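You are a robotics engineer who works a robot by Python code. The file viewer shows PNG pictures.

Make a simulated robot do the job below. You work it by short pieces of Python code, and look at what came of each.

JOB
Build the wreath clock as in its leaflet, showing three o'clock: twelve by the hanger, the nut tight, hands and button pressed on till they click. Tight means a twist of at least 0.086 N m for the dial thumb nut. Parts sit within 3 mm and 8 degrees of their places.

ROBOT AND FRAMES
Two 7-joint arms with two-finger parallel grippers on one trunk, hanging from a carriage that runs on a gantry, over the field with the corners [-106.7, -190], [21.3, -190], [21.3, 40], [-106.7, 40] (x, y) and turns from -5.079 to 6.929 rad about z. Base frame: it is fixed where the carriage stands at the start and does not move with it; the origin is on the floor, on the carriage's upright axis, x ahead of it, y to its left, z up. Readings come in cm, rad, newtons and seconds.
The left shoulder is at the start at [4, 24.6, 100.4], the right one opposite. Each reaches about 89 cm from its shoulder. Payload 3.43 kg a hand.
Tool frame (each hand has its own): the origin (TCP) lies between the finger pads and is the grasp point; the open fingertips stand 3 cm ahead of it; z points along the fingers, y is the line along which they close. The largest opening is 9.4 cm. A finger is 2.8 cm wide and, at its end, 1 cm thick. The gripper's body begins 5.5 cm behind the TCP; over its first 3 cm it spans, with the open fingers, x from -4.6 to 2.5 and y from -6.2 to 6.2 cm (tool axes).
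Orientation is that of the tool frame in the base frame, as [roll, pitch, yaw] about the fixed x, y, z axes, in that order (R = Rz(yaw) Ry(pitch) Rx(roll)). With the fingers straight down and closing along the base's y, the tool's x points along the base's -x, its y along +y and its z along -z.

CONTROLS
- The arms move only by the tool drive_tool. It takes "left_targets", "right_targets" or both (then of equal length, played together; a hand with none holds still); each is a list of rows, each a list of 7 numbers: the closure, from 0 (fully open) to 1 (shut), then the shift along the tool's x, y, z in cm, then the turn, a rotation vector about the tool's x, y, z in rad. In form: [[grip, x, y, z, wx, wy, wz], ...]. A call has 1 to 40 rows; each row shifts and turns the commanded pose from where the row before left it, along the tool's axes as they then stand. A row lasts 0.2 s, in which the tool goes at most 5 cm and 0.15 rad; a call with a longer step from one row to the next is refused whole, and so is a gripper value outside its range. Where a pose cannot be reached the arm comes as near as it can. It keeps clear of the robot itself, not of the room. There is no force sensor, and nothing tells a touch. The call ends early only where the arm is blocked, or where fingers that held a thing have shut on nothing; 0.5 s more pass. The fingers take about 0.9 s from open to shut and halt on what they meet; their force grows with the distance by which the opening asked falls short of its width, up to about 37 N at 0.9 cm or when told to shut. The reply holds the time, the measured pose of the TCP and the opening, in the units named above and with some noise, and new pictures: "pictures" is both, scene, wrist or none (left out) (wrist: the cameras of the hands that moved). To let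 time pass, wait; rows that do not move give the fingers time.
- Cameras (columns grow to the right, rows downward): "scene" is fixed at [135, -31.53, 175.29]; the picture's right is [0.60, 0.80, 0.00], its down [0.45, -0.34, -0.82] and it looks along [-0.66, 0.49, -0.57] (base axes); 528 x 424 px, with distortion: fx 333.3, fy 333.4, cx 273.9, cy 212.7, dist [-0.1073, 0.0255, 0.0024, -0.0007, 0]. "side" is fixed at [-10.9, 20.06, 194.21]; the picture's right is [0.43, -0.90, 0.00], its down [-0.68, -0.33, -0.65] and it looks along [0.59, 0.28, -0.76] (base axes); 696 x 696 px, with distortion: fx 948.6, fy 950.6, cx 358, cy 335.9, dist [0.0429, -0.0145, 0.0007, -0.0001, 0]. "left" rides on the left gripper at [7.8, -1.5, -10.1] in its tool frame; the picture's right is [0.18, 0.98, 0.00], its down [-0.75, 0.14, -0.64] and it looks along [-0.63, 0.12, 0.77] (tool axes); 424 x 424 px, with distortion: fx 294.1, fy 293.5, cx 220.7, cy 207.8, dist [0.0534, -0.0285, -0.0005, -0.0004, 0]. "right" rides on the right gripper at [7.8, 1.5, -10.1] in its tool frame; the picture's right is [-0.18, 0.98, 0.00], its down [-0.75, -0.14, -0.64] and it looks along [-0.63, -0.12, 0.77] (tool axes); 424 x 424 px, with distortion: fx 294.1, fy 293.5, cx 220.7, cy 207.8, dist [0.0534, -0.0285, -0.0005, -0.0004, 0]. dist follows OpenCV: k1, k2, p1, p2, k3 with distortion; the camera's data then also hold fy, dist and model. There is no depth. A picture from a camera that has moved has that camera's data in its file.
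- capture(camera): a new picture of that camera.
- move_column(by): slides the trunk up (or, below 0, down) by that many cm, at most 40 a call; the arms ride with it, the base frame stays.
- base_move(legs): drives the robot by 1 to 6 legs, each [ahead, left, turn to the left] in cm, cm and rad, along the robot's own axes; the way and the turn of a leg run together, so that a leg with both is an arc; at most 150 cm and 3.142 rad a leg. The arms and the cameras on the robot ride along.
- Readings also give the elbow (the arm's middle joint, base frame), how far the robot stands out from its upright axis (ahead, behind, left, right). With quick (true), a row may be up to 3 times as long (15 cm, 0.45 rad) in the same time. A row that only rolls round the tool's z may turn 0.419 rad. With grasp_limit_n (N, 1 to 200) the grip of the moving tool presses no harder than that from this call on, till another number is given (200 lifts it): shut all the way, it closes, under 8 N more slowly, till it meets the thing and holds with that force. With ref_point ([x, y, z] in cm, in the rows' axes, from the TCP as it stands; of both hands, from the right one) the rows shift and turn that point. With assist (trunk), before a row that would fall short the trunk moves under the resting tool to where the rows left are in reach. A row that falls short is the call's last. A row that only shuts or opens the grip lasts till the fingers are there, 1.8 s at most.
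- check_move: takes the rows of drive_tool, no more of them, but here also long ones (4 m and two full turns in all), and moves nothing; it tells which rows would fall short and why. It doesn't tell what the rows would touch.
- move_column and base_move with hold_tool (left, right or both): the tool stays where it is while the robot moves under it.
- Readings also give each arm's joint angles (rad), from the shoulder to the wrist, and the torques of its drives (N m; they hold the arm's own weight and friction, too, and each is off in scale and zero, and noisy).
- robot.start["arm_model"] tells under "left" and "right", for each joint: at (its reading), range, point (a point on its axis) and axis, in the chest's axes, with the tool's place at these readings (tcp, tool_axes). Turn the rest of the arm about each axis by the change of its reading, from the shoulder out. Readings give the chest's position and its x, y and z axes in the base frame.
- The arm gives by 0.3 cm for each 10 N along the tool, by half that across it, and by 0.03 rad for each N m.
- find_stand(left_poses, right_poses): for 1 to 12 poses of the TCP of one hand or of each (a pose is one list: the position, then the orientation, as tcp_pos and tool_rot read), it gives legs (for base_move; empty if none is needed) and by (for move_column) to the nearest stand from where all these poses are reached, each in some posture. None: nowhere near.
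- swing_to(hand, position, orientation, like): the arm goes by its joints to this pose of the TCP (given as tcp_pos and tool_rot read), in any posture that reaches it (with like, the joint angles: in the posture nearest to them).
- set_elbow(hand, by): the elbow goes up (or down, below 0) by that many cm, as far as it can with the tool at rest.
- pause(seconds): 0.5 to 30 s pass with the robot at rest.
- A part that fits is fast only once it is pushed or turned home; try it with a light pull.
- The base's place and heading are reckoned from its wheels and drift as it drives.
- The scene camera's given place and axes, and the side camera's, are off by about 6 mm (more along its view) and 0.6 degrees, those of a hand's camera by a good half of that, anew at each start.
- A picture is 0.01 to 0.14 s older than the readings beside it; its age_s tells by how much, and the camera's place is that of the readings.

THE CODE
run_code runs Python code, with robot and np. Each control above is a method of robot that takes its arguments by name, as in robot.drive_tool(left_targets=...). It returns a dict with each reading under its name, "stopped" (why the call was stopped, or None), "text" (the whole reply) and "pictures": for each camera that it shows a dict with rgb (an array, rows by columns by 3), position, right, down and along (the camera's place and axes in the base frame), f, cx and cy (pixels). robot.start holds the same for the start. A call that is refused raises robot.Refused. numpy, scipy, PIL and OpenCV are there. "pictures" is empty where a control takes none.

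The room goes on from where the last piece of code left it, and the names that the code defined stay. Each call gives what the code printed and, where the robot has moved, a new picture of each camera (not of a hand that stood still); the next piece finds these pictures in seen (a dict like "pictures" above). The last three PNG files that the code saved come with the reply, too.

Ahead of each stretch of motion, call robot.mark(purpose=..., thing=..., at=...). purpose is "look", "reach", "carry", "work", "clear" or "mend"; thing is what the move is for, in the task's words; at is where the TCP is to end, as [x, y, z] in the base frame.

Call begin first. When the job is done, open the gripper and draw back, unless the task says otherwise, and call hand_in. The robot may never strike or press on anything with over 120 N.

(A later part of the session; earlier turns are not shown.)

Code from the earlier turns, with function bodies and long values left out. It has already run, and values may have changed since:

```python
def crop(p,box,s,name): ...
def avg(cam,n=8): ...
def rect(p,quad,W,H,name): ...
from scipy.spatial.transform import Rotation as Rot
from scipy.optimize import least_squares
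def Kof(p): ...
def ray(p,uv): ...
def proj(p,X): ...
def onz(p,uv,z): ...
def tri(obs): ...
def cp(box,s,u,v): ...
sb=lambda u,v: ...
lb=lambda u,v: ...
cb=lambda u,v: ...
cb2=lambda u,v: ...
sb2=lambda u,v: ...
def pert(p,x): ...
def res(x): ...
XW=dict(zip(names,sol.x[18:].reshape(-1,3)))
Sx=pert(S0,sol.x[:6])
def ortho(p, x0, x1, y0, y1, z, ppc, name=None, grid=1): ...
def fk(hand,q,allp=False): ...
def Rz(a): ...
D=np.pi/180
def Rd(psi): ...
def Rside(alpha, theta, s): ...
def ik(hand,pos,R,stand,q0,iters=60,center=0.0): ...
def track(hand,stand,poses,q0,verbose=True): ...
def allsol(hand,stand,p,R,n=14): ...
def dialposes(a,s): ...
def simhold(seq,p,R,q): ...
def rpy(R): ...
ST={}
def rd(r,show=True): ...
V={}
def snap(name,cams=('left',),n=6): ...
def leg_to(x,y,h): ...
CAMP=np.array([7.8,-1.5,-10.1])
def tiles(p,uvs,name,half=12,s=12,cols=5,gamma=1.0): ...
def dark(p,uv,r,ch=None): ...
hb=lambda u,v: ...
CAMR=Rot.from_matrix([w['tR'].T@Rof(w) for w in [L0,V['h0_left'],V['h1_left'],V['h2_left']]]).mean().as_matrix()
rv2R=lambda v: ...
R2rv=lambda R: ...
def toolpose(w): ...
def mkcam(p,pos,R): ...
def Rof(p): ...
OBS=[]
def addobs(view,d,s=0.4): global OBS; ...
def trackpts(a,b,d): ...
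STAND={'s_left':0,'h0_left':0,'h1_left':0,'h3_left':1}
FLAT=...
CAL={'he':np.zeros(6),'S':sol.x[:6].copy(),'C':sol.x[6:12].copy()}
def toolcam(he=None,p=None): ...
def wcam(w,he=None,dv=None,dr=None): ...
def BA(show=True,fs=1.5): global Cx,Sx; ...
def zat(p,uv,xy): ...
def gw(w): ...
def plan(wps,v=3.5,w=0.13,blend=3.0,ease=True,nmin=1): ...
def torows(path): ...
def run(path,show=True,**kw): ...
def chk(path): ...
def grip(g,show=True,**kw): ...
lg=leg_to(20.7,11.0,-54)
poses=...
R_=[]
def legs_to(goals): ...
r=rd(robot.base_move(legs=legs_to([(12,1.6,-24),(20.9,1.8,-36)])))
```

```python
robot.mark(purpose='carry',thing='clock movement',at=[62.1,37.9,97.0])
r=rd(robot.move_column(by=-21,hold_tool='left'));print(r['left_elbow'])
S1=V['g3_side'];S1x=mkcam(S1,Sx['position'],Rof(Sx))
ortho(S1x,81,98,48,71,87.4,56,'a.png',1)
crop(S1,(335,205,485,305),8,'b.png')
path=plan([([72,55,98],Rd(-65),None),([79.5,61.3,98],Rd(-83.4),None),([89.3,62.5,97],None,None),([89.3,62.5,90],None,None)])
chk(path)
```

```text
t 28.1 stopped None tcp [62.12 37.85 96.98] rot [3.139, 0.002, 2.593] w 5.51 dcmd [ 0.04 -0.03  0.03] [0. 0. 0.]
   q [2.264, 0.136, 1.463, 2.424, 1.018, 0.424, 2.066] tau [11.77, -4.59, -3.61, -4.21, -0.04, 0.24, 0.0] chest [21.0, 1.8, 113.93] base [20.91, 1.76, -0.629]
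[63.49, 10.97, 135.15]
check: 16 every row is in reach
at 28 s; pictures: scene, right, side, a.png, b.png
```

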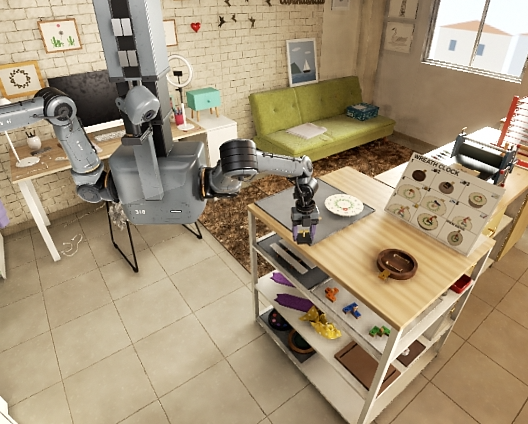

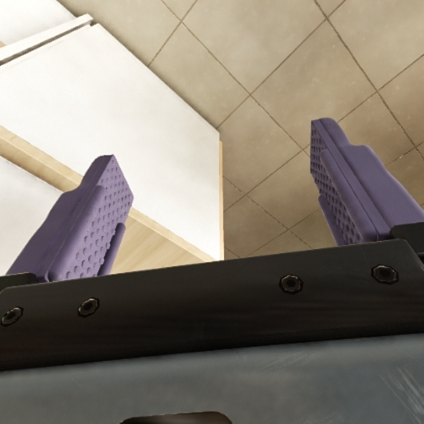

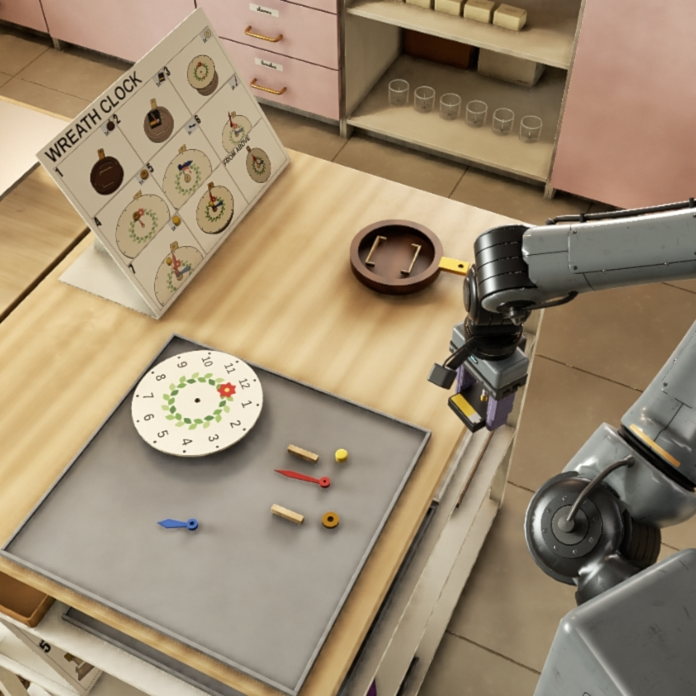

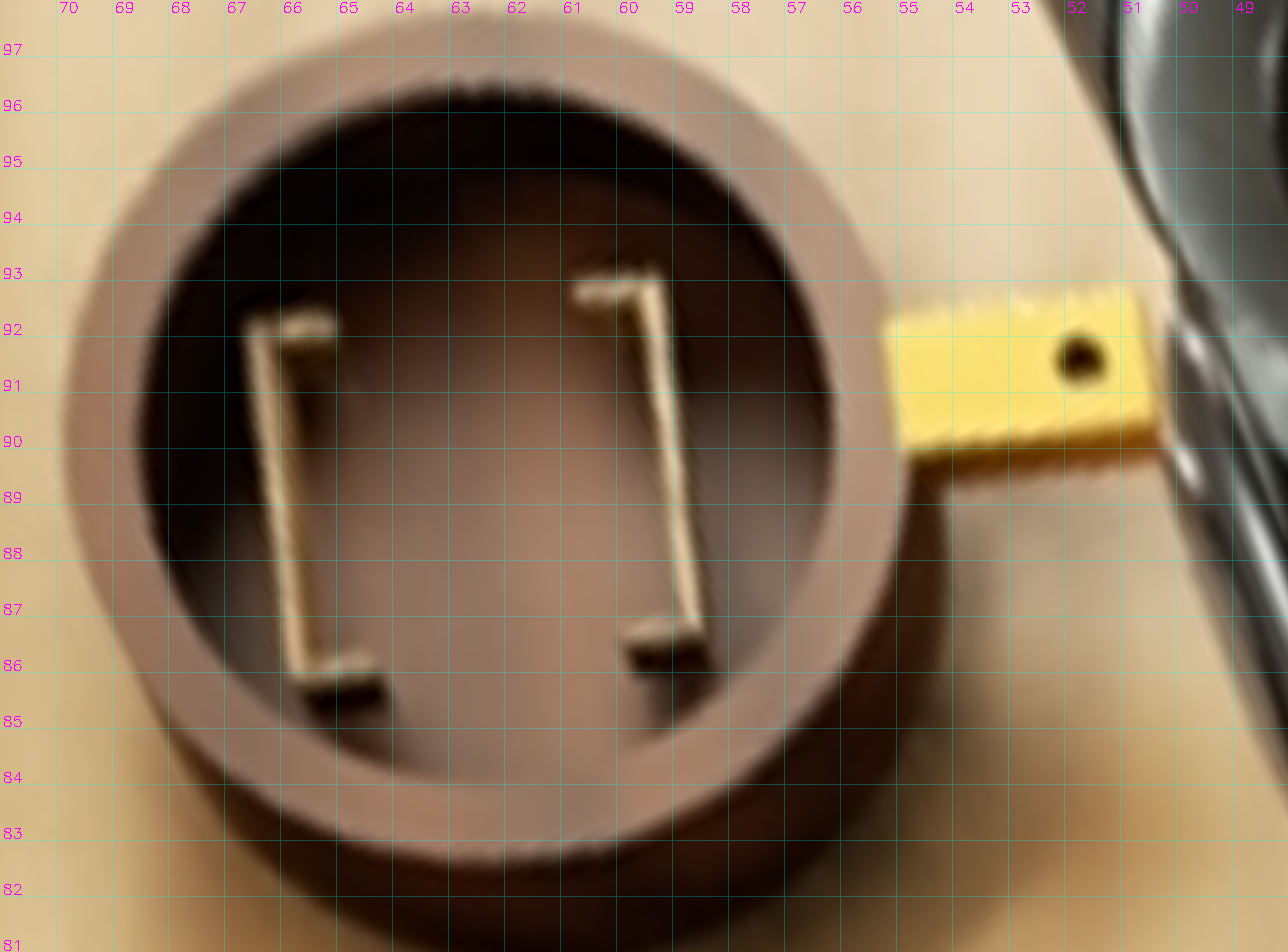

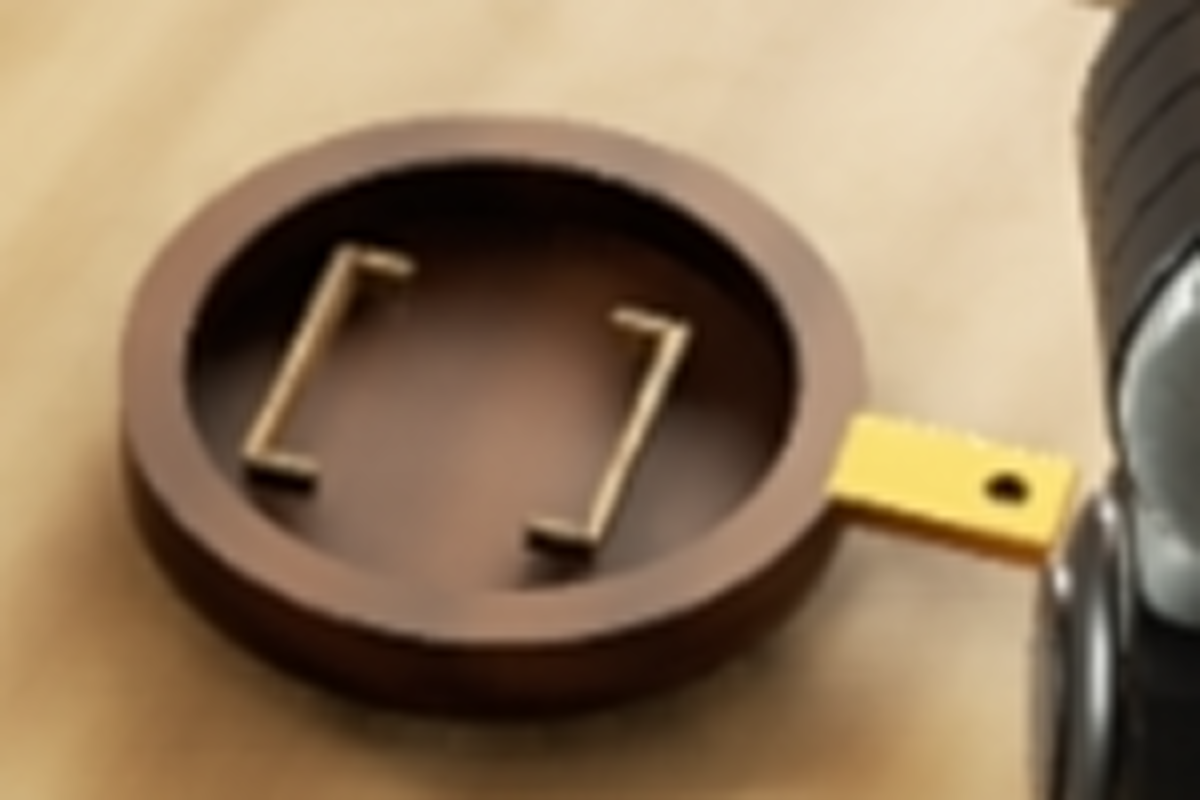

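```python
robot.mark(purpose='carry',thing='clock movement',at=[89.3,62.5,90.0])
r=run(plan([([80.2,60.5,98],Rd(-83.5),None)]))
snap('c0',('left','side','scene'))
crop(V['c0_left'],(224,20,424,220),6,'a.png')
```

```text
t 30.7 stopped None tcp [80.27 60.5  97.75] rot [-3.14, 0.004, 1.682] w 5.51 dcmd [ 0.07  0.   -0.25] [-0.004  0.001 -0.002]
   q [2.442, 0.86, 1.525, 1.164, 1.147, 0.744, 1.672] tau [6.89, -15.08, -3.08, -5.53, -0.11, 0.18, -0.03] chest [21.0, 1.81, 113.97] base [20.91, 1.76, -0.629]
at 31 s; pictures: scene, left, side, a.png
```

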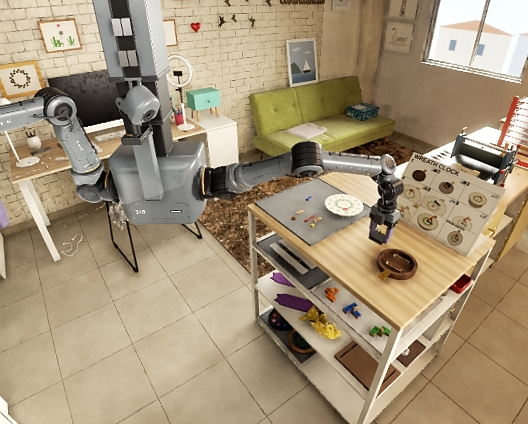

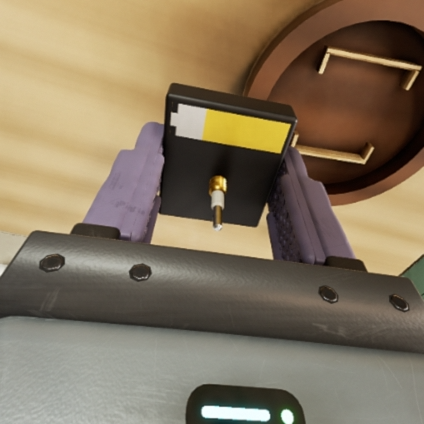

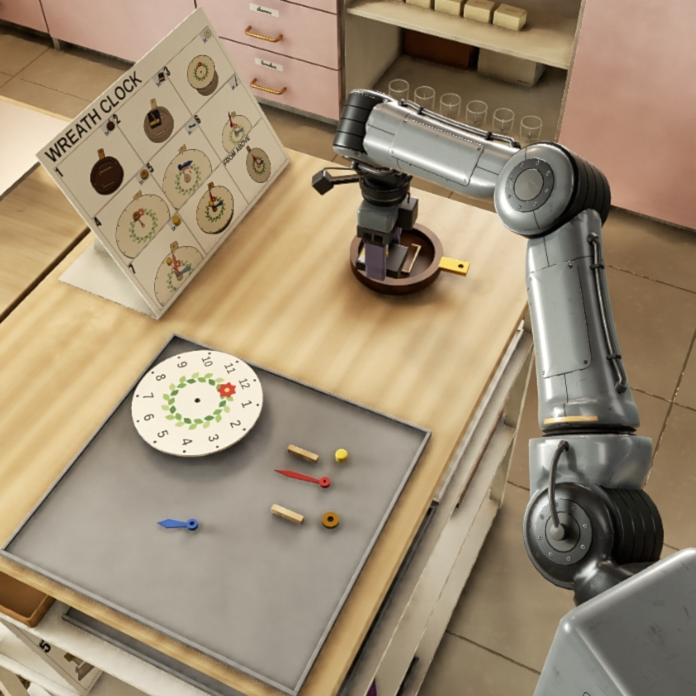

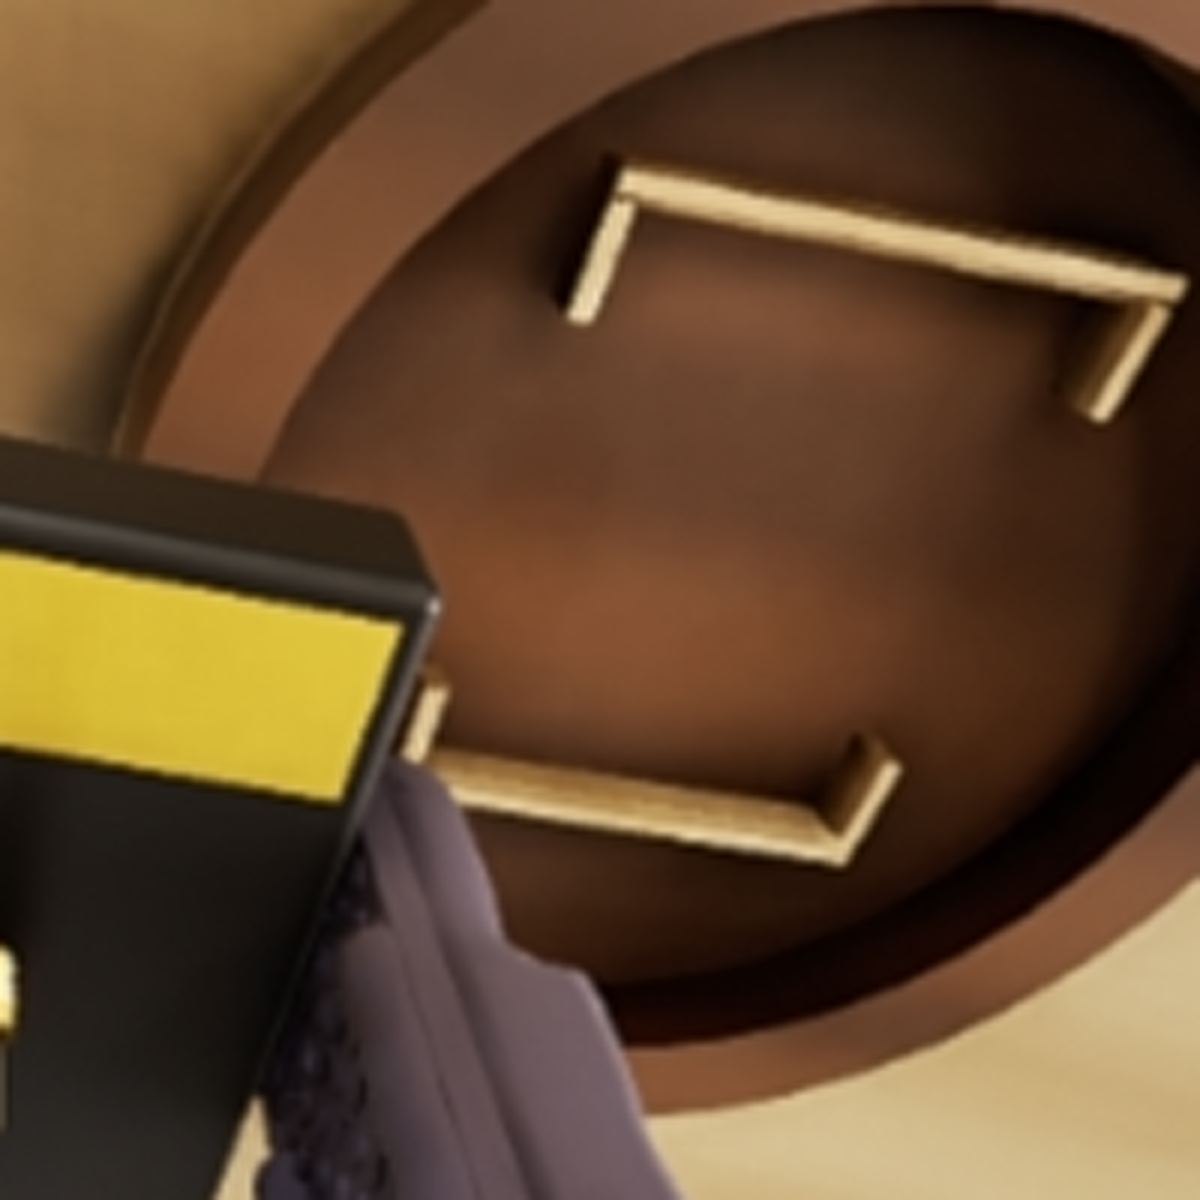

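```python
gb=lambda u,v:cp((140,70),7,u,v)
addobs('g0_left',{'y1':gb(1054,386),'y2':gb(976,593),'y3':gb(464,272),'y4':gb(427,493),'m1':gb(817,1105),'m2':gb(120,1005)},0.5)
G2=V['g2_left'];addobs('g2_left',{'blue':dark(G2,(397,118),6),'red':dark(G2,(226,245),3.5)})
STAND.update({'g0_left':1,'g2_left':1});CUR=2
addobs('g3_left',{'trayA':(297.5,50.5)},1.0)
kb=lambda u,v:cp((224,20),6,u,v);sb3=lambda u,v:cp((335,205),8,u,v)
OBS=[o for o in OBS if not(o[1] in('b1','b2','b3') and o[0]=='S')]
addobs('c0_left',{'b1':kb(1172,291),'b2':kb(630,182),'b3':kb(840,855),'e1':kb(1096,419),'e2':kb(578,323),'e3':kb(893,765),'e4':kb(437,685)},0.4)
addobs('S',{'b1':sb3(347,251),'b2':sb3(253,457),'b3':sb3(680,329),'b4':sb3(591,537),'e1':sb3(413,267),'e2':sb3(319,472),'e3':sb3(613,314),'e4':sb3(527,522)},0.35)
FLAT[3]=['b1','b2','b3','b4','e1','e2','e3','e4']
BA(['b1','b2','b3','b4','e1','e2','e3','e4','m1','m2','m3','m4','y1','y2','y3','y4','nut','red','blue','btn','dialhole','hang'])
pc=np.mean([XW[k] for k in FLAT[3]],0);print(pc)
```

```text
cost 50.0 n 190 he [-0.063  0.068 -0.044] [-0.003 -0.006 -0.004] sd [0.067 0.056 0.095 0.002 0.002 0.003]
S [-0.412 -0.419  0.215  0.002  0.005  0.001] C [-0.459  0.369 -0.718 -0.004 -0.002 -0.012] drift [-0.061 -0.083  0.    -0.033 -0.092  0.001]
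fing [ 0.1 -0.4  0.2  1.4  0.1 -1.2 -0.9  0.5]
   c0_left [ 0.009 -0.004  0.001  0.    -0.     0.   ]
   g0_left [ 0.006 -0.015 -0.023 -0.     0.     0.   ]
   g2_left [-0.03  -0.015  0.01  -0.    -0.     0.   ]
   g3_left [-0.005  0.006 -0.001  0.     0.     0.   ]
   h0_left [ 0.003 -0.016 -0.01   0.     0.    -0.   ]
   h1_left [-0.023  0.     0.003  0.     0.    -0.   ]
   h3_left [ 0.022  0.032  0.021 -0.    -0.001 -0.   ]
   s_left [ 0.018  0.015  0.     0.    -0.     0.   ]
b1 [91.853 66.372 87.315] [0.12 0.08 0.17]
b2 [85.736 65.637 87.31 ] [0.09 0.08 0.17]
b3 [92.694 59.301 87.318] [0.11 0.1  0.17]
b4 [86.578 58.609 87.313] [0.12 0.1  0.17]
blue [34.05  65.595 86.969] [0.13 0.16 0.16]
btn [51.502 53.037 87.298] [0.24 0.16 0.39]
dialhole [49.837 74.437 88.834] [0.13 0.14 0.14]
e1 [92.012 65.01  87.312] [0.12 0.09 0.17]
e2 [85.923 64.261 87.31 ] [0.09 0.08 0.17]
e3 [92.523 60.664 87.319] [0.12 0.1  0.17]
e4 [86.42  59.956 87.31 ] [0.08 0.09 0.17]
hang [90.688 51.509 88.092] [0.31 0.18 0.35]
m1 [36.155 55.067 87.971] [0.12 0.14 0.12]
m2 [34.952 49.716 87.969] [0.12 0.15 0.12]
m3 [28.812 51.144 87.972] [0.13 0.16 0.12]
m4 [30.003 56.465 87.97 ] [0.13 0.16 0.12]
nut [42.19  49.948 87.042] [0.12 0.13 0.12]
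red [46.867 53.17  87.03 ] [0.12 0.12 0.12]
y1 [30.201 56.222 87.971] [0.13 0.16 0.12]
y2 [31.597 55.899 87.97 ] [0.13 0.15 0.12]
y3 [29.39  52.713 87.97 ] [0.13 0.16 0.12]
y4 [30.765 52.39  87.973] [0.13 0.15 0.12]
[89.217 62.476 87.313]
at 31 s; pictures: none, as the robot has not moved
```

```python
r=run(plan([([89.2,62.48,95.5],Rd(-83.3),None)],v=2.5))
snap('c1',('left','side','scene'))
crop(V['c1_left'],(130,10,330,170),7,'a.png')
crop(V['c1_side'],(335,185,485,305),8,'b.png')
```

```text
t 32.3 stopped None tcp [89.19 62.39 95.46] rot [3.141, 0.003, 1.683] w 5.51 dcmd [-0.01 -0.09 -0.04] [-0.003 -0.001 -0.005]
   q [2.491, 1.187, 1.948, 0.567, 0.897, 1.185, 1.738] tau [6.98, -17.29, 0.95, -8.44, -0.12, 0.26, -0.02] chest [21.01, 1.79, 113.97] base [20.91, 1.76, -0.629]
at 32 s; pictures: scene, left, side, a.png, b.png
```

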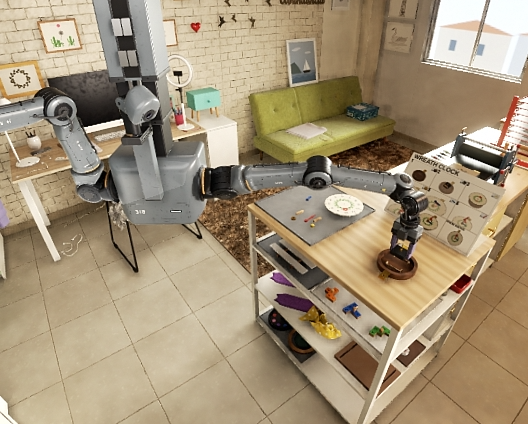

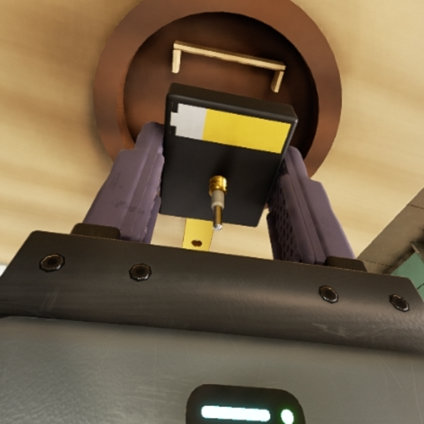

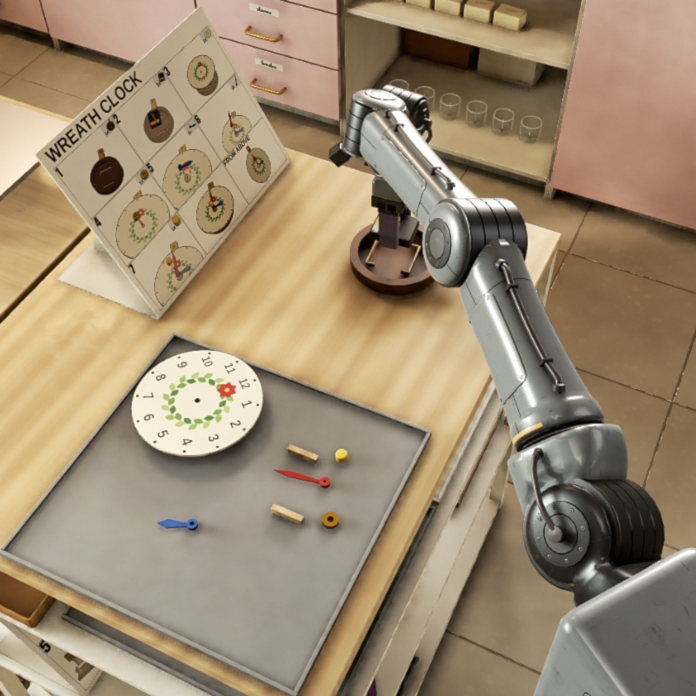

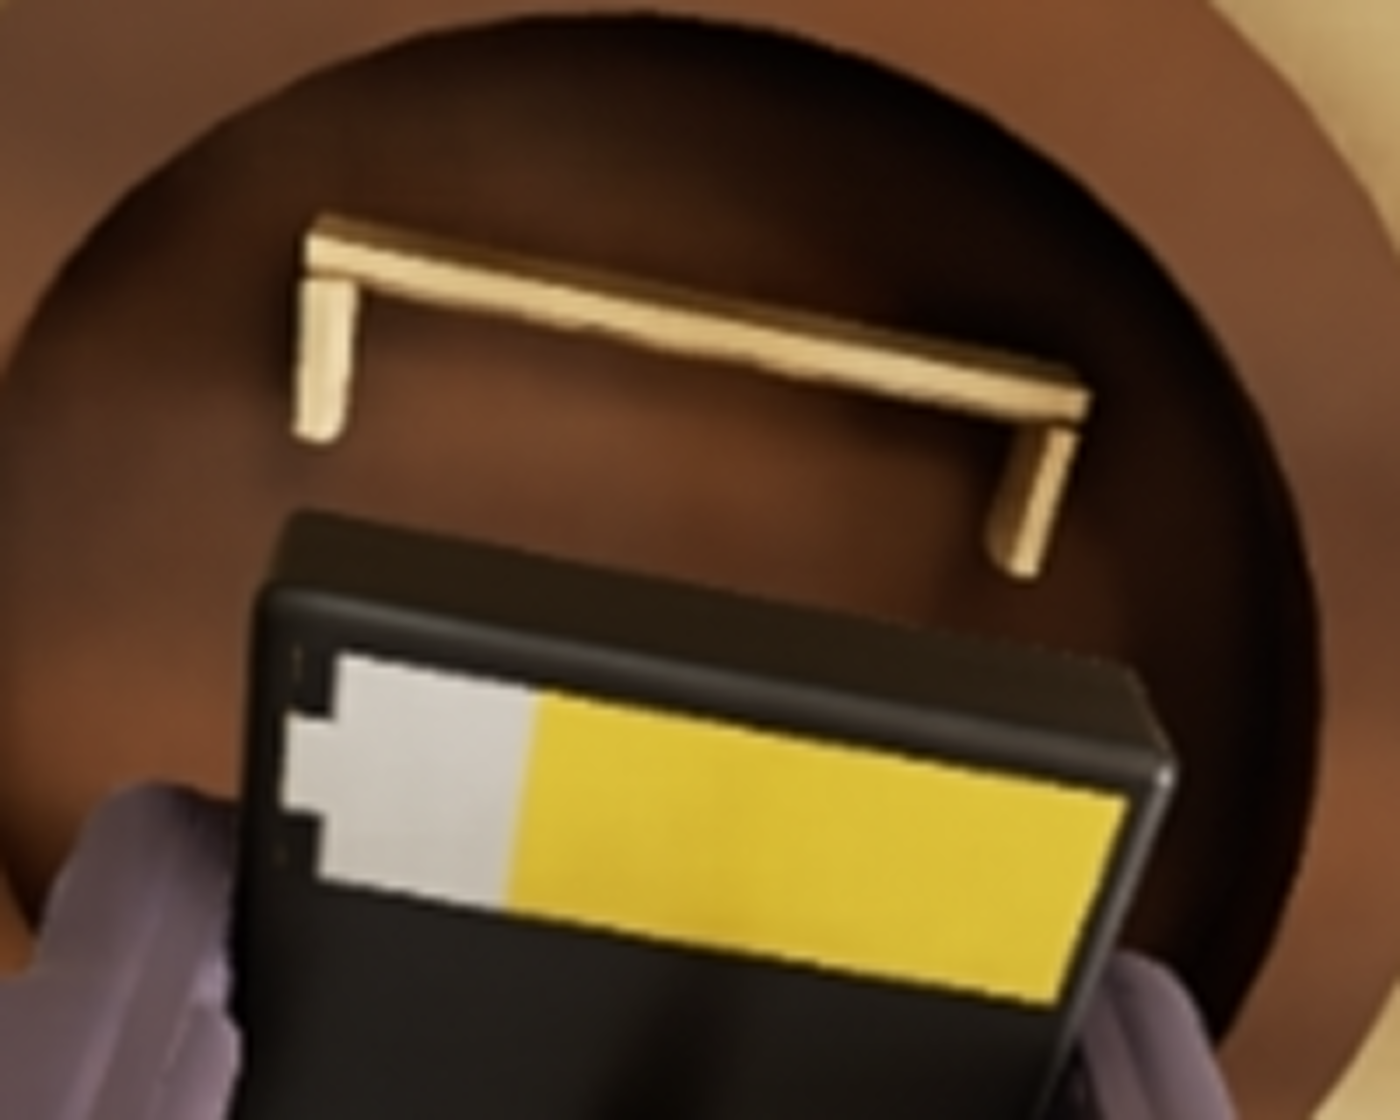

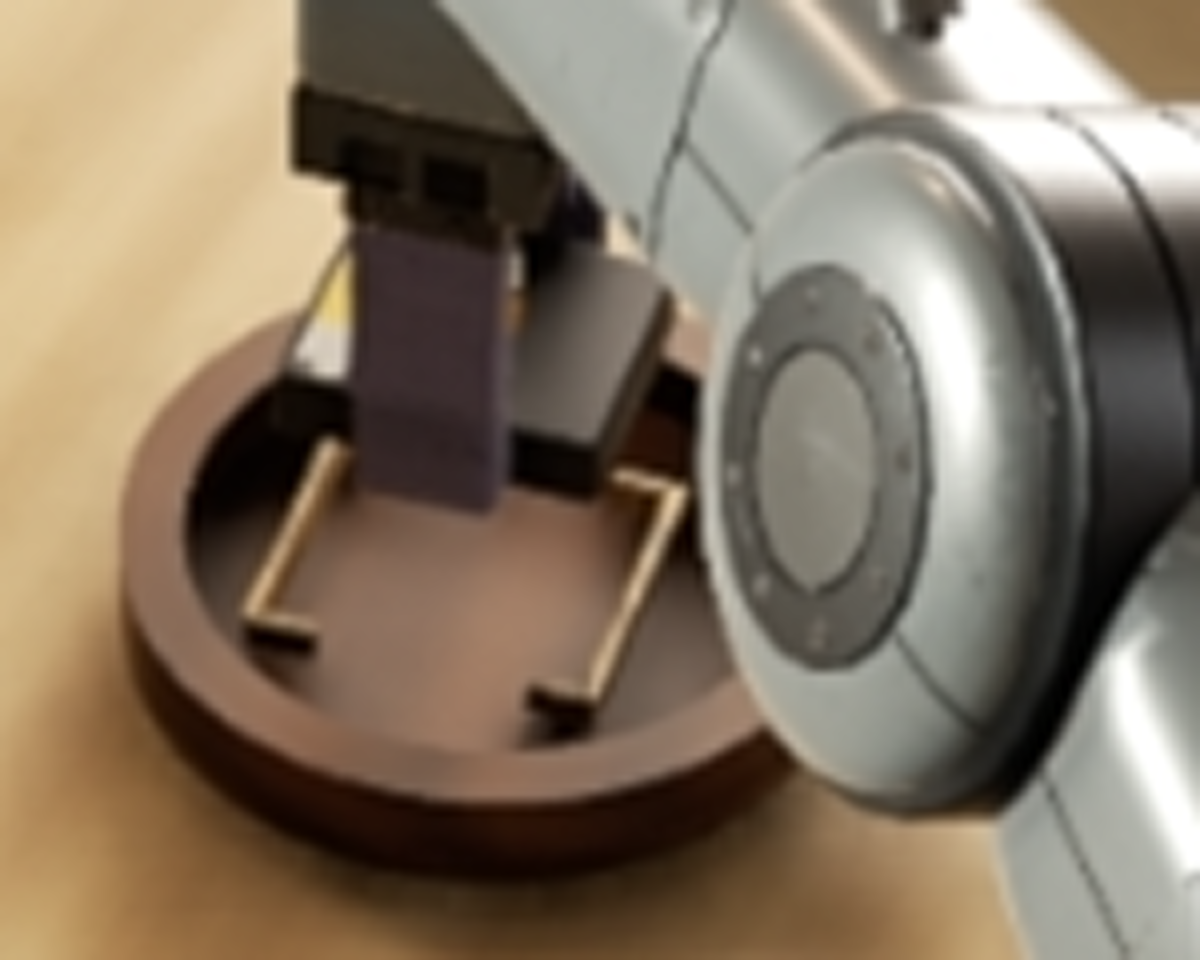

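```python
k1=lambda u,v:cp((130,10),7,u,v)
C1=V['c1_left']
addobs('c1_left',{'b1':k1(1072,402),'b2':k1(321,252),'e1':k1(1020,576),'e2':k1(308,438),'hang':dark(C1,(197,243),7.5)},0.4)
addobs('S',{'hang':dark(S1,sb3(1008,487),4)},0.2)
BA(['b1','b2','b3','b4','e1','e2','e3','e4','m1','y1','hang'])
pc=np.mean([XW[k] for k in FLAT[3]],0);print(pc)
u=XW['b3']+XW['b4']-XW['b1']-XW['b2'];v_=XW['b1']+XW['b3']+XW['e1']+XW['e3']-XW['b2']-XW['b4']-XW['e2']-XW['e4'];print(np.arctan2(u[1],u[0])/D,np.arctan2(v_[1],v_[0])/D-90)
cg=CAL['cams']['g0_left'];zt=cg['TP'][2]-XW['y1'][2];print('zt',zt)
tc=toolcam()
Y={k:onz(tc,k1(*uv),zt) for k,uv in {'y1':(1130,802),'y2':(1053,1008),'y3':(538,689),'y4':(502,910)}.items()};print(Y)
mc=np.mean([XW[k] for k in ['m1','m2','m3','m4']],0)
A_=np.array([Rd(-12.85).T@(XW[k]-mc) for k in Y]);B_=np.array(list(Y.values()));print(A_,B_-A_)
print('bottom (tool z)',zat(tc,k1(295,508),[3.17,-2.75]),zat(tc,k1(1135,668),[3.17,2.75]))
cc0=CAL['cams']['c0_left'];cc1=CAL['cams']['c1_left']
print('floor',zat(cc0,kb(866,733),XW['e3']),zat(cc0,kb(608,152),onz(cc0,kb(624,168),pc[2])),zat(cc0,kb(1055,398),onz(cc0,kb(1087,416),pc[2])))
# rim
for cam,uvs in [(cc0,[kb(260,480),kb(350,325),kb(500,170),kb(700,55),kb(950,5),kb(1140,38),kb(650,1047),kb(900,990),kb(1100,860)]),(cc1,[k1(0,375),k1(150,180),k1(400,42),k1(640,12),k1(900,75),k1(1150,255),k1(1322,680),k1(1250,1010)])]:
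    for z in (88.0,88.5):
        Q=np.array([onz(cam,uv,z)[:2] for uv in uvs]);s=least_squares(lambda x:np.linalg.norm(Q-x[:2],axis=1)-x[2],[89,62,6]);print(z,s.x,s.fun.std())
```

```text
cost 55.5 n 200 he [-0.068  0.079 -0.035] [-0.003 -0.006 -0.002] sd [0.067 0.053 0.095 0.002 0.002 0.003]
S [-0.534 -0.301  0.307  0.     0.004  0.002] C [-0.747  0.533 -0.833 -0.003 -0.004 -0.011] drift [ 0.061 -0.111  0.003  0.087 -0.115  0.003]
fing [-0.  -0.4  0.2  1.5  0.2 -1.4 -0.7  0.3]
   c0_left [ 0.011 -0.021  0.014 -0.    -0.     0.   ]
   c1_left [-0.005  0.016 -0.023  0.     0.    -0.   ]
   g0_left [ 0.006 -0.014 -0.025 -0.     0.     0.   ]
   g2_left [-0.029 -0.015  0.01  -0.    -0.     0.   ]
   g3_left [-0.005  0.007 -0.     0.     0.     0.   ]
   h0_left [ 0.007 -0.014 -0.009  0.     0.    -0.   ]
   h1_left [-0.019  0.002  0.005  0.     0.    -0.   ]
   h3_left [ 0.023  0.031  0.022 -0.    -0.001 -0.   ]
   s_left [ 0.012  0.01   0.006 -0.    -0.     0.001]
b1 [91.742 66.348 87.5  ] [0.07 0.07 0.13]
b2 [85.69  65.618 87.492] [0.05 0.07 0.13]
b3 [92.59  59.311 87.499] [0.07 0.08 0.13]
b4 [86.519 58.599 87.497] [0.1  0.09 0.13]
e1 [91.907 64.979 87.499] [0.07 0.07 0.13]
e2 [85.859 64.257 87.495] [0.05 0.07 0.13]
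e3 [92.416 60.669 87.502] [0.07 0.08 0.13]
e4 [86.358 59.977 87.492] [0.06 0.08 0.13]
hang [90.425 51.419 88.485] [0.07 0.09 0.13]
m1 [36.188 55.097 87.949] [0.13 0.14 0.12]
y1 [30.228 56.25  87.948] [0.13 0.15 0.12]
[89.135 62.47  87.497]
-83.19773571061657 -83.27705771504621
zt 1.6840923808656214
{'y1': array([2.994, 2.53 , 1.684]), 'y2': array([1.563, 2.521, 1.684]), 'y3': array([ 3.024, -1.089,  1.684]), 'y4': array([ 1.597, -1.095,  1.684])}
[[ 2.921  2.54  -0.   ]
 [ 1.487  2.536  0.   ]
 [ 2.93  -1.065  0.001]
 [ 1.516 -1.073 -0.002]] [[ 0.073 -0.009  1.684]
 [ 0.077 -0.014  1.684]
 [ 0.094 -0.023  1.684]
 [ 0.08  -0.021  1.686]]
bottom (tool z) 3.474530122015196 3.3455873524046282
floor 86.63513990493186 86.84347826393451 86.79106192584344
88.0 [89.384 61.878  6.271] 0.023098748367317862
88.5 [89.097 62.032  6.114] 0.022519783357936
88.0 [89.28  61.815  6.273] 0.03052526319776525
88.5 [89.212 62.047  6.094] 0.029657494340207754
at 32 s; pictures: none, as the robot has not moved
```

```python
robot.mark(purpose='carry',thing='clock movement',at=[89.16,62.39,90.15])
r=run(plan([([89.18,62.46,91.35],Rd(-83.1),None)],v=1.8));w=snap('c2',('left',))
p,R=toolpose(w);e=np.array([89.164,62.393])-(p+R@[0,0,3.4])[:2];print(e)
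print(proj(wcam(w),[XW['b1'],XW['b2']]))
crop(w,(130,40,330,170),7,'a.png')
if np.abs(e).max()<0.15:
    r=run(plan([(np.r_[ST['cp'][:2]+e,90.1],None,None)],v=0.5));w=snap('c3',('left','side'))
    crop(w,(130,40,330,170),7,'b.png')
```

```text
t 33.4 stopped None tcp [89.13 62.21 91.41] rot [3.141, 0.002, 1.691] w 5.51 dcmd [-0.05 -0.25  0.06] [-0.002 -0.001 -0.   ]
   q [2.354, 1.204, 2.026, 0.602, 0.853, 1.093, 1.707] tau [7.5, -15.68, 0.09, -7.47, -0.02, 0.15, 0.0] chest [21.01, 1.79, 113.97] base [20.91, 1.76, -0.629]
[0.118 0.169]
[[301.538  90.381]
 [169.208  63.718]]
at 33 s; pictures: scene, left, side, a.png
```

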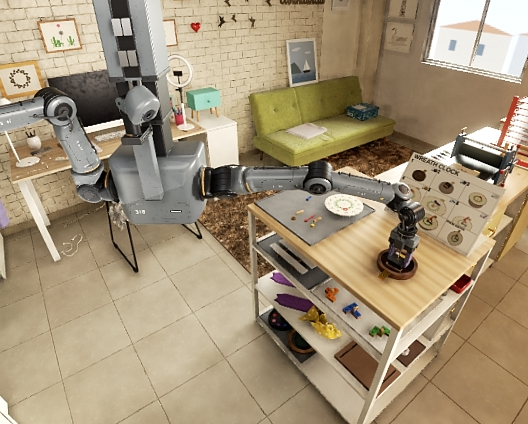

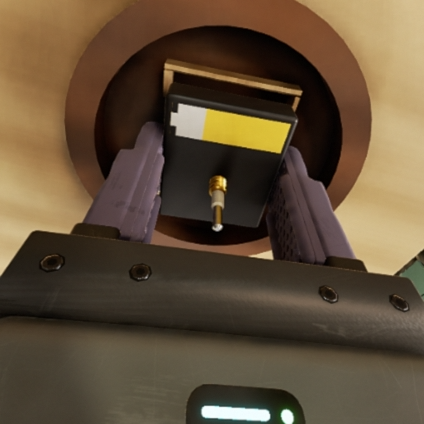

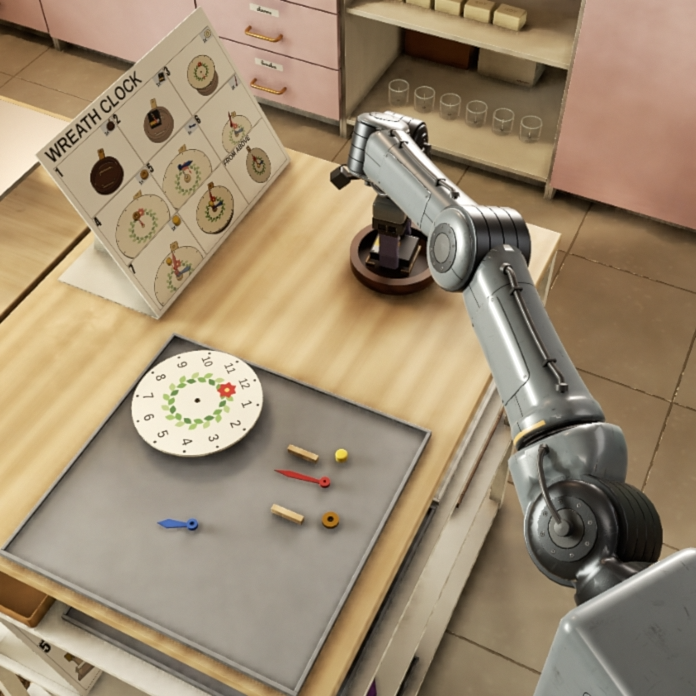

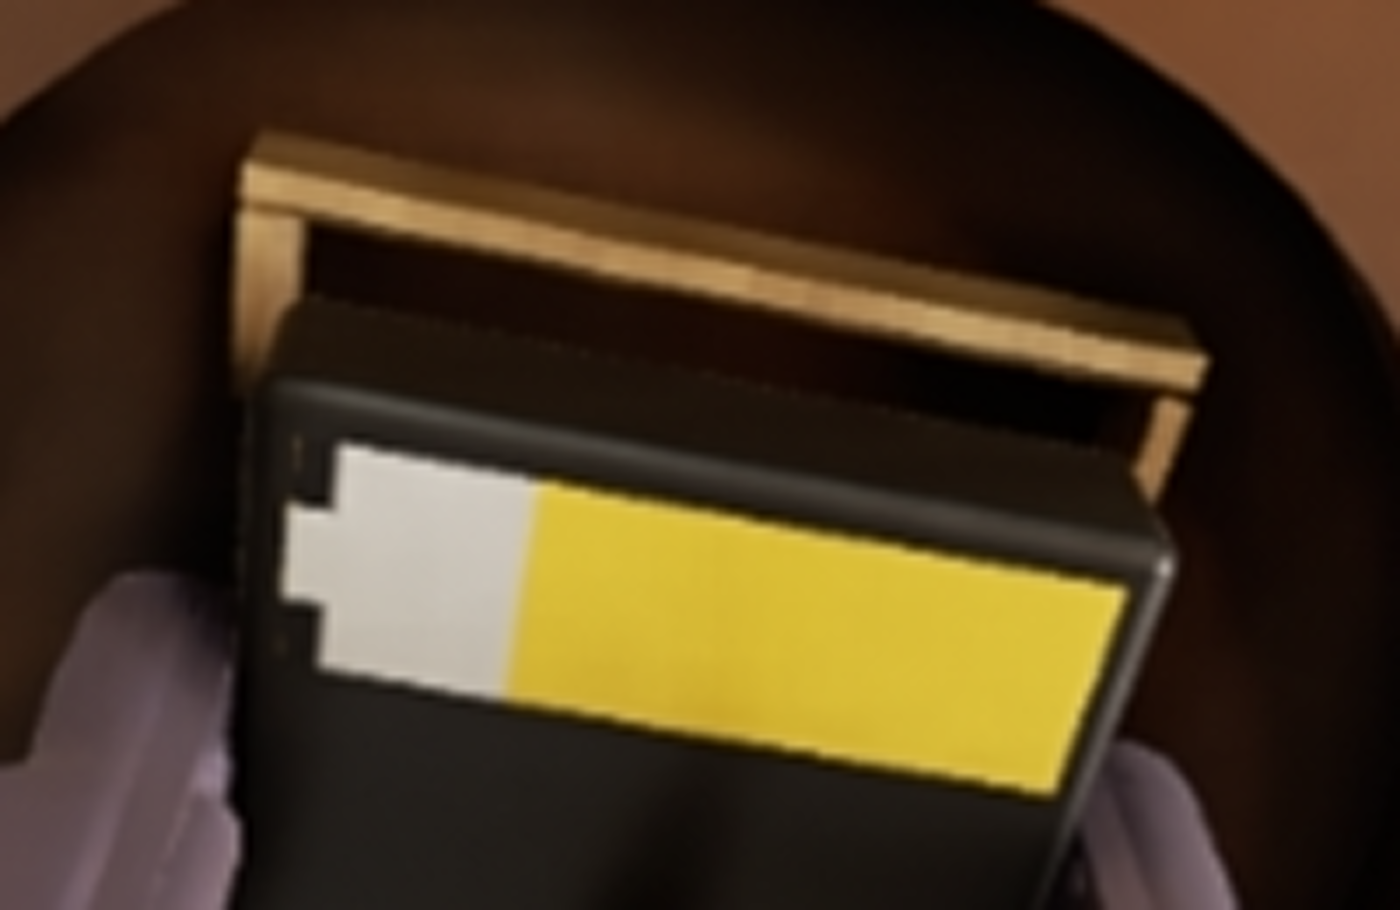

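```python
k2=lambda u,v:cp((130,40),7,u,v)
w=V['c2_left'];w2=snap('c2b',('left',))
print(w['position'],w2['position'],w['along'],w2['along'],np.abs(w['f32']-w2['f32']).mean())
print(w['tR'].T@(w['position']-w['tp']))
def fkw(rdg):
    T,R=fk('left',rdg['left_joint angles']);A=np.array(rdg['chest axes']).T;return A@T+rdg['chest position'],A@R
for k in ['h0','h1','h3','g0','g2','c0','c1','c2']:
    w_=V[k+'_left'];T,R=fkw(w_['rd']);R2=Rof(w_)@CAMR.T
    print(k,'rd-cmd',w_['tp']-w_['cp'],'cam-cmd',w_['position']-R2@CAMP-w_['cp'],'fk-cmd',T-w_['cp'],R2rv(R2@w_['cR'].T),R2rv(R@w_['cR'].T))
for k,uv in {'b1':(1189,370),'b2':(258,183)}.items(): print(k,onz(tc,k2(*uv),91.4-87.5),onz(wcam(w),k2(*uv),87.5),XW[k])
for k,uv in {'b1':(1072,402),'b2':(321,252)}.items(): print(k,onz(wcam(C1),k1(*uv),87.5))
```

```text
[ 86.55  69.84 101.42] [ 86.55  69.84 101.42] [ 0.193 -0.614 -0.766] [ 0.193 -0.614 -0.766] 0.80243623
[  7.864  -1.64  -10.027]
h0 rd-cmd [0.02 0.08 0.08] cam-cmd [-0.004 -0.016  0.084] fk-cmd [-0.013  0.002  0.007] [-0.002  0.001  0.002] [-0.003  0.002  0.002]
h1 rd-cmd [ 0.    0.02 -0.01] cam-cmd [ 0.08  -0.035 -0.001] fk-cmd [-0.004 -0.008 -0.106] [-0.004  0.002  0.002] [-0.005  0.003  0.002]
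h3 rd-cmd [-0.05  0.02  0.03] cam-cmd [-0.013 -0.054 -0.029] fk-cmd [-0.106  0.071  0.037] [ 0.003 -0.    -0.003] [ 0.004 -0.    -0.002]
g0 rd-cmd [0.06  0.088 0.02 ] cam-cmd [-0.009  0.128  0.095] fk-cmd [-0.023  0.08   0.044] [ 0.001 -0.003  0.002] [ 0.001 -0.001 -0.   ]
g2 rd-cmd [ 0.07  -0.042 -0.03 ] cam-cmd [ 0.036 -0.02   0.009] fk-cmd [ 0.07  -0.021 -0.005] [ 0.003 -0.004 -0.   ] [ 0.002 -0.003 -0.002]
c0 rd-cmd [ 0.07  0.   -0.25] cam-cmd [-0.099 -0.022 -0.111] fk-cmd [-0.026 -0.041 -0.175] [-0.002  0.001 -0.002] [-0.004  0.002 -0.003]
c1 rd-cmd [-0.01 -0.09 -0.04] cam-cmd [-0.033 -0.046  0.041] fk-cmd [ 0.018 -0.039 -0.028] [-0.005  0.002 -0.003] [-0.003 -0.001 -0.005]
c2 rd-cmd [-0.05 -0.25  0.06] cam-cmd [-0.215 -0.207 -0.015] fk-cmd [-0.067 -0.02  -0.034] [-0.003  0.002  0.001] [0.    0.001 0.002]
b1 [3.655 3.123 3.9  ] [91.693 66.236 87.5  ] [91.742 66.348 87.5  ]
b2 [ 3.664 -3.04   3.9  ] [85.59  65.504 87.5  ] [85.69  65.618 87.492]
b1 [91.744 66.335 87.5  ]
b2 [85.696 65.594 87.5  ]
at 33 s; pictures: none, as the robot has not moved
```

```python
def toolpose(w):
    R2=Rof(w)@CAMR.T;Rs=[R2,w['tR']];ps=[w['tp'],w['position']-R2@CAMP];ws=[1,1];wr=[1,1]
    if 'rd' in w:
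        T,R=fkw(w['rd']);ps.append(T);Rs.append(R);ws.append(1.5);wr.append(0.7)
        if np.linalg.norm(np.average(ps,0,ws)-w['cp'])<0.25 and not w.get('contact'): ps.append(w['cp']);ws.append(1.0)
    return np.average(ps,0,ws),Rot.from_matrix(Rs).mean(wr).as_matrix()
for k in V: V[k].pop('pose',None)
d=ST['cR']@[0.04,0.06,0]
r=run(plan([(np.r_[(ST['cp']+d)[:2],90.0],None,None)],v=0.5));w=snap('c3',('left','side'));w['contact']=1
print(toolpose(w)[0])
crop(w,(130,40,330,170),7,'a.png')
```

```text
t 34.6 stopped None tcp [89.08 62.47 90.06] rot [-3.137, 0.001, 1.691] w 5.51 dcmd [-0.15 -0.04  0.06] [-0.002  0.004 -0.   ]
   q [2.307, 1.223, 2.086, 0.588, 0.819, 1.094, 1.681] tau [7.32, -14.85, 0.83, -7.68, -0.34, -0.67, -0.02] chest [20.98, 1.79, 113.98] base [20.9, 1.75, -0.629]
[89.187 62.453 90.069]
at 35 s; pictures: scene, left, side, a.png
```

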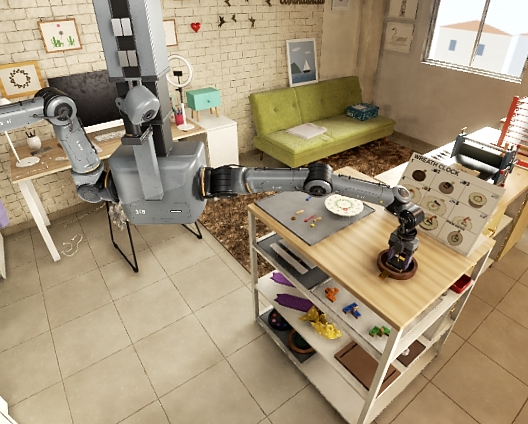

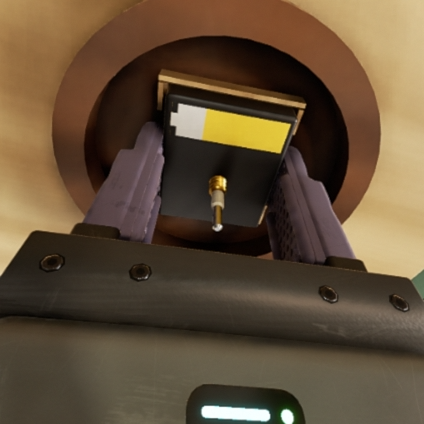

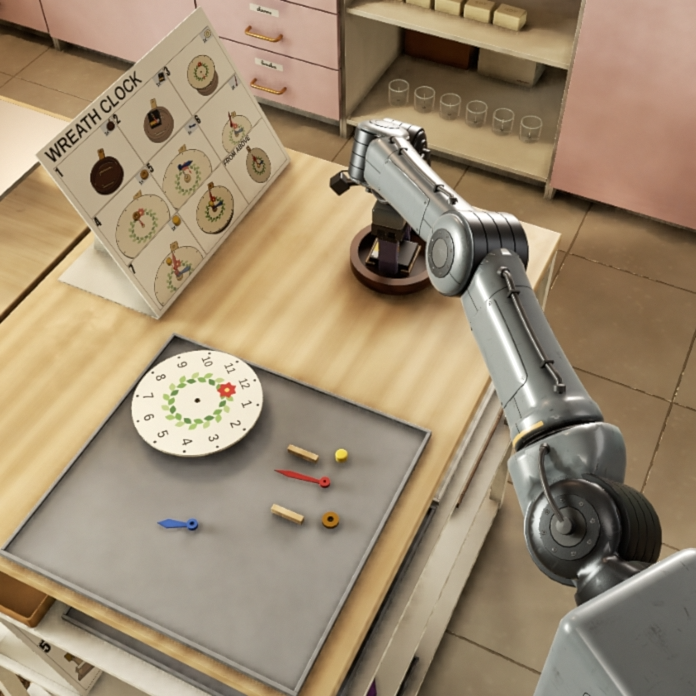

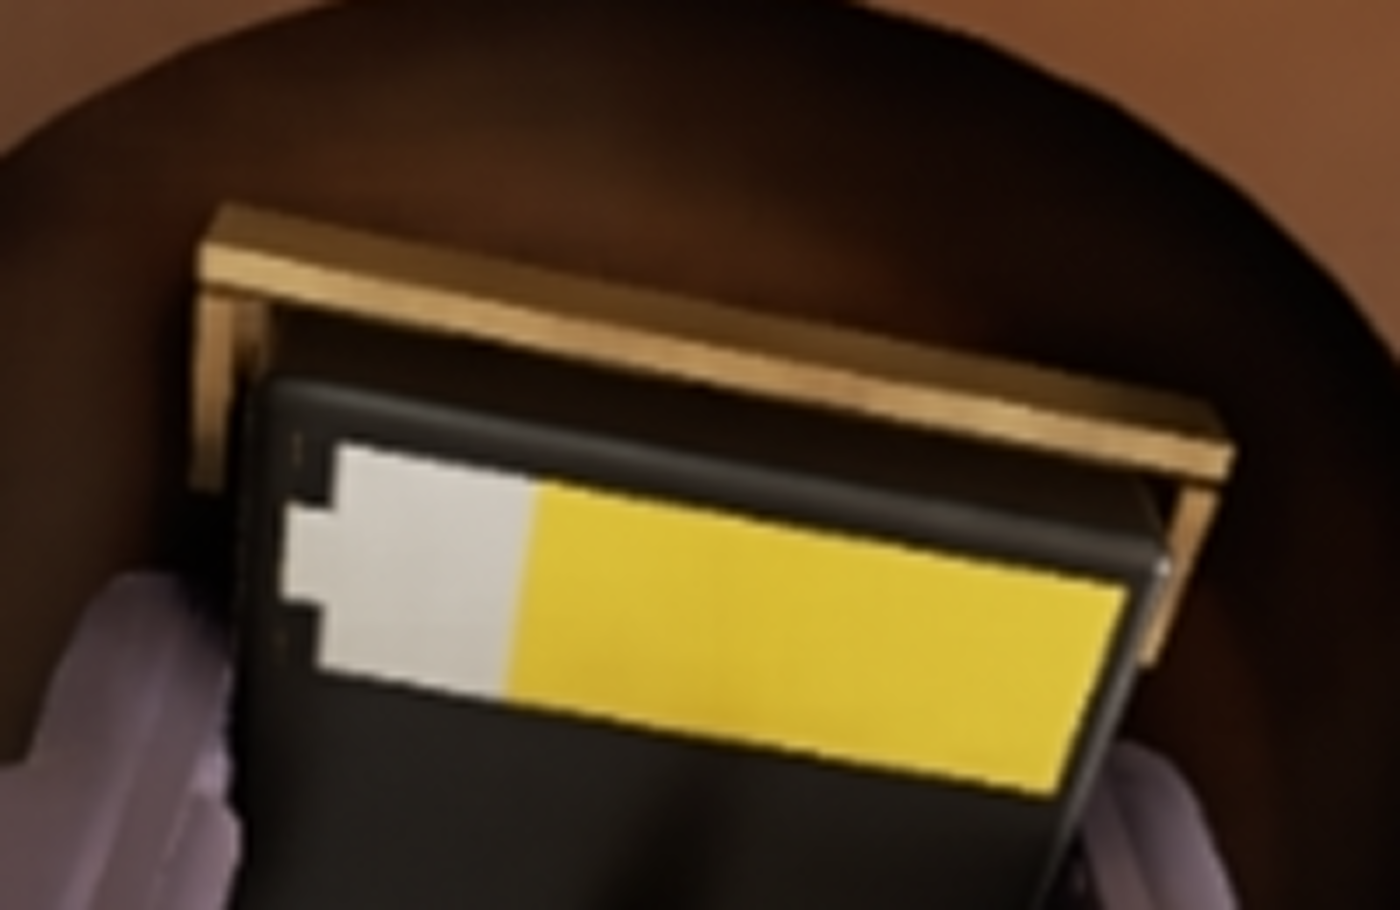

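```python
def wrench(rdg,ref,at=3.0):
    T,R,ps,ax=fk('left',rdg['left_joint angles'],True);A=np.array(rdg['chest axes']).T
    J=np.cross(ax,(T+at*R[:,2]-ps)/100)@A.T;dt=np.array(rdg['left_joint torques'])-np.array(ref['left_joint torques']);s=np.array([0.8,1,0.6,0.5,0.12,0.12,0.05])
    return -np.linalg.lstsq(J/s[:,None],dt/s,rcond=None)[0]
print(wrench(V['c3_left']['rd'],V['c2_left']['rd']))
robot.mark(purpose='work',thing='clock movement',at=[89.2,62.45,89.9])
r=run(plan([(ST['cp']+[-0.03,-0.03,-0.35],None,None)],v=0.3));w=snap('c4',('left',));w['contact']=1
print(toolpose(w)[0],wrench(w['rd'],V['c2_left']['rd']))
crop(w,(130,40,330,170),7,'a.png')
```

```text
[-3.757 -1.778  3.946]
t 35.3 stopped None tcp [89.08 62.48 90.04] rot [3.141, 0.001, 1.691] w 5.51 dcmd [-0.12  0.    0.39] [-0.001 -0.001 -0.   ]
   q [2.307, 1.218, 2.077, 0.597, 0.824, 1.082, 1.682] tau [7.26, -13.44, 1.21, -6.8, -0.41, -1.02, -0.01] chest [20.99, 1.84, 113.98] base [20.9, 1.76, -0.629]
[89.156 62.467 90.069] [-5.374 -2.113  8.381]
at 35 s; pictures: scene, side, a.png
```

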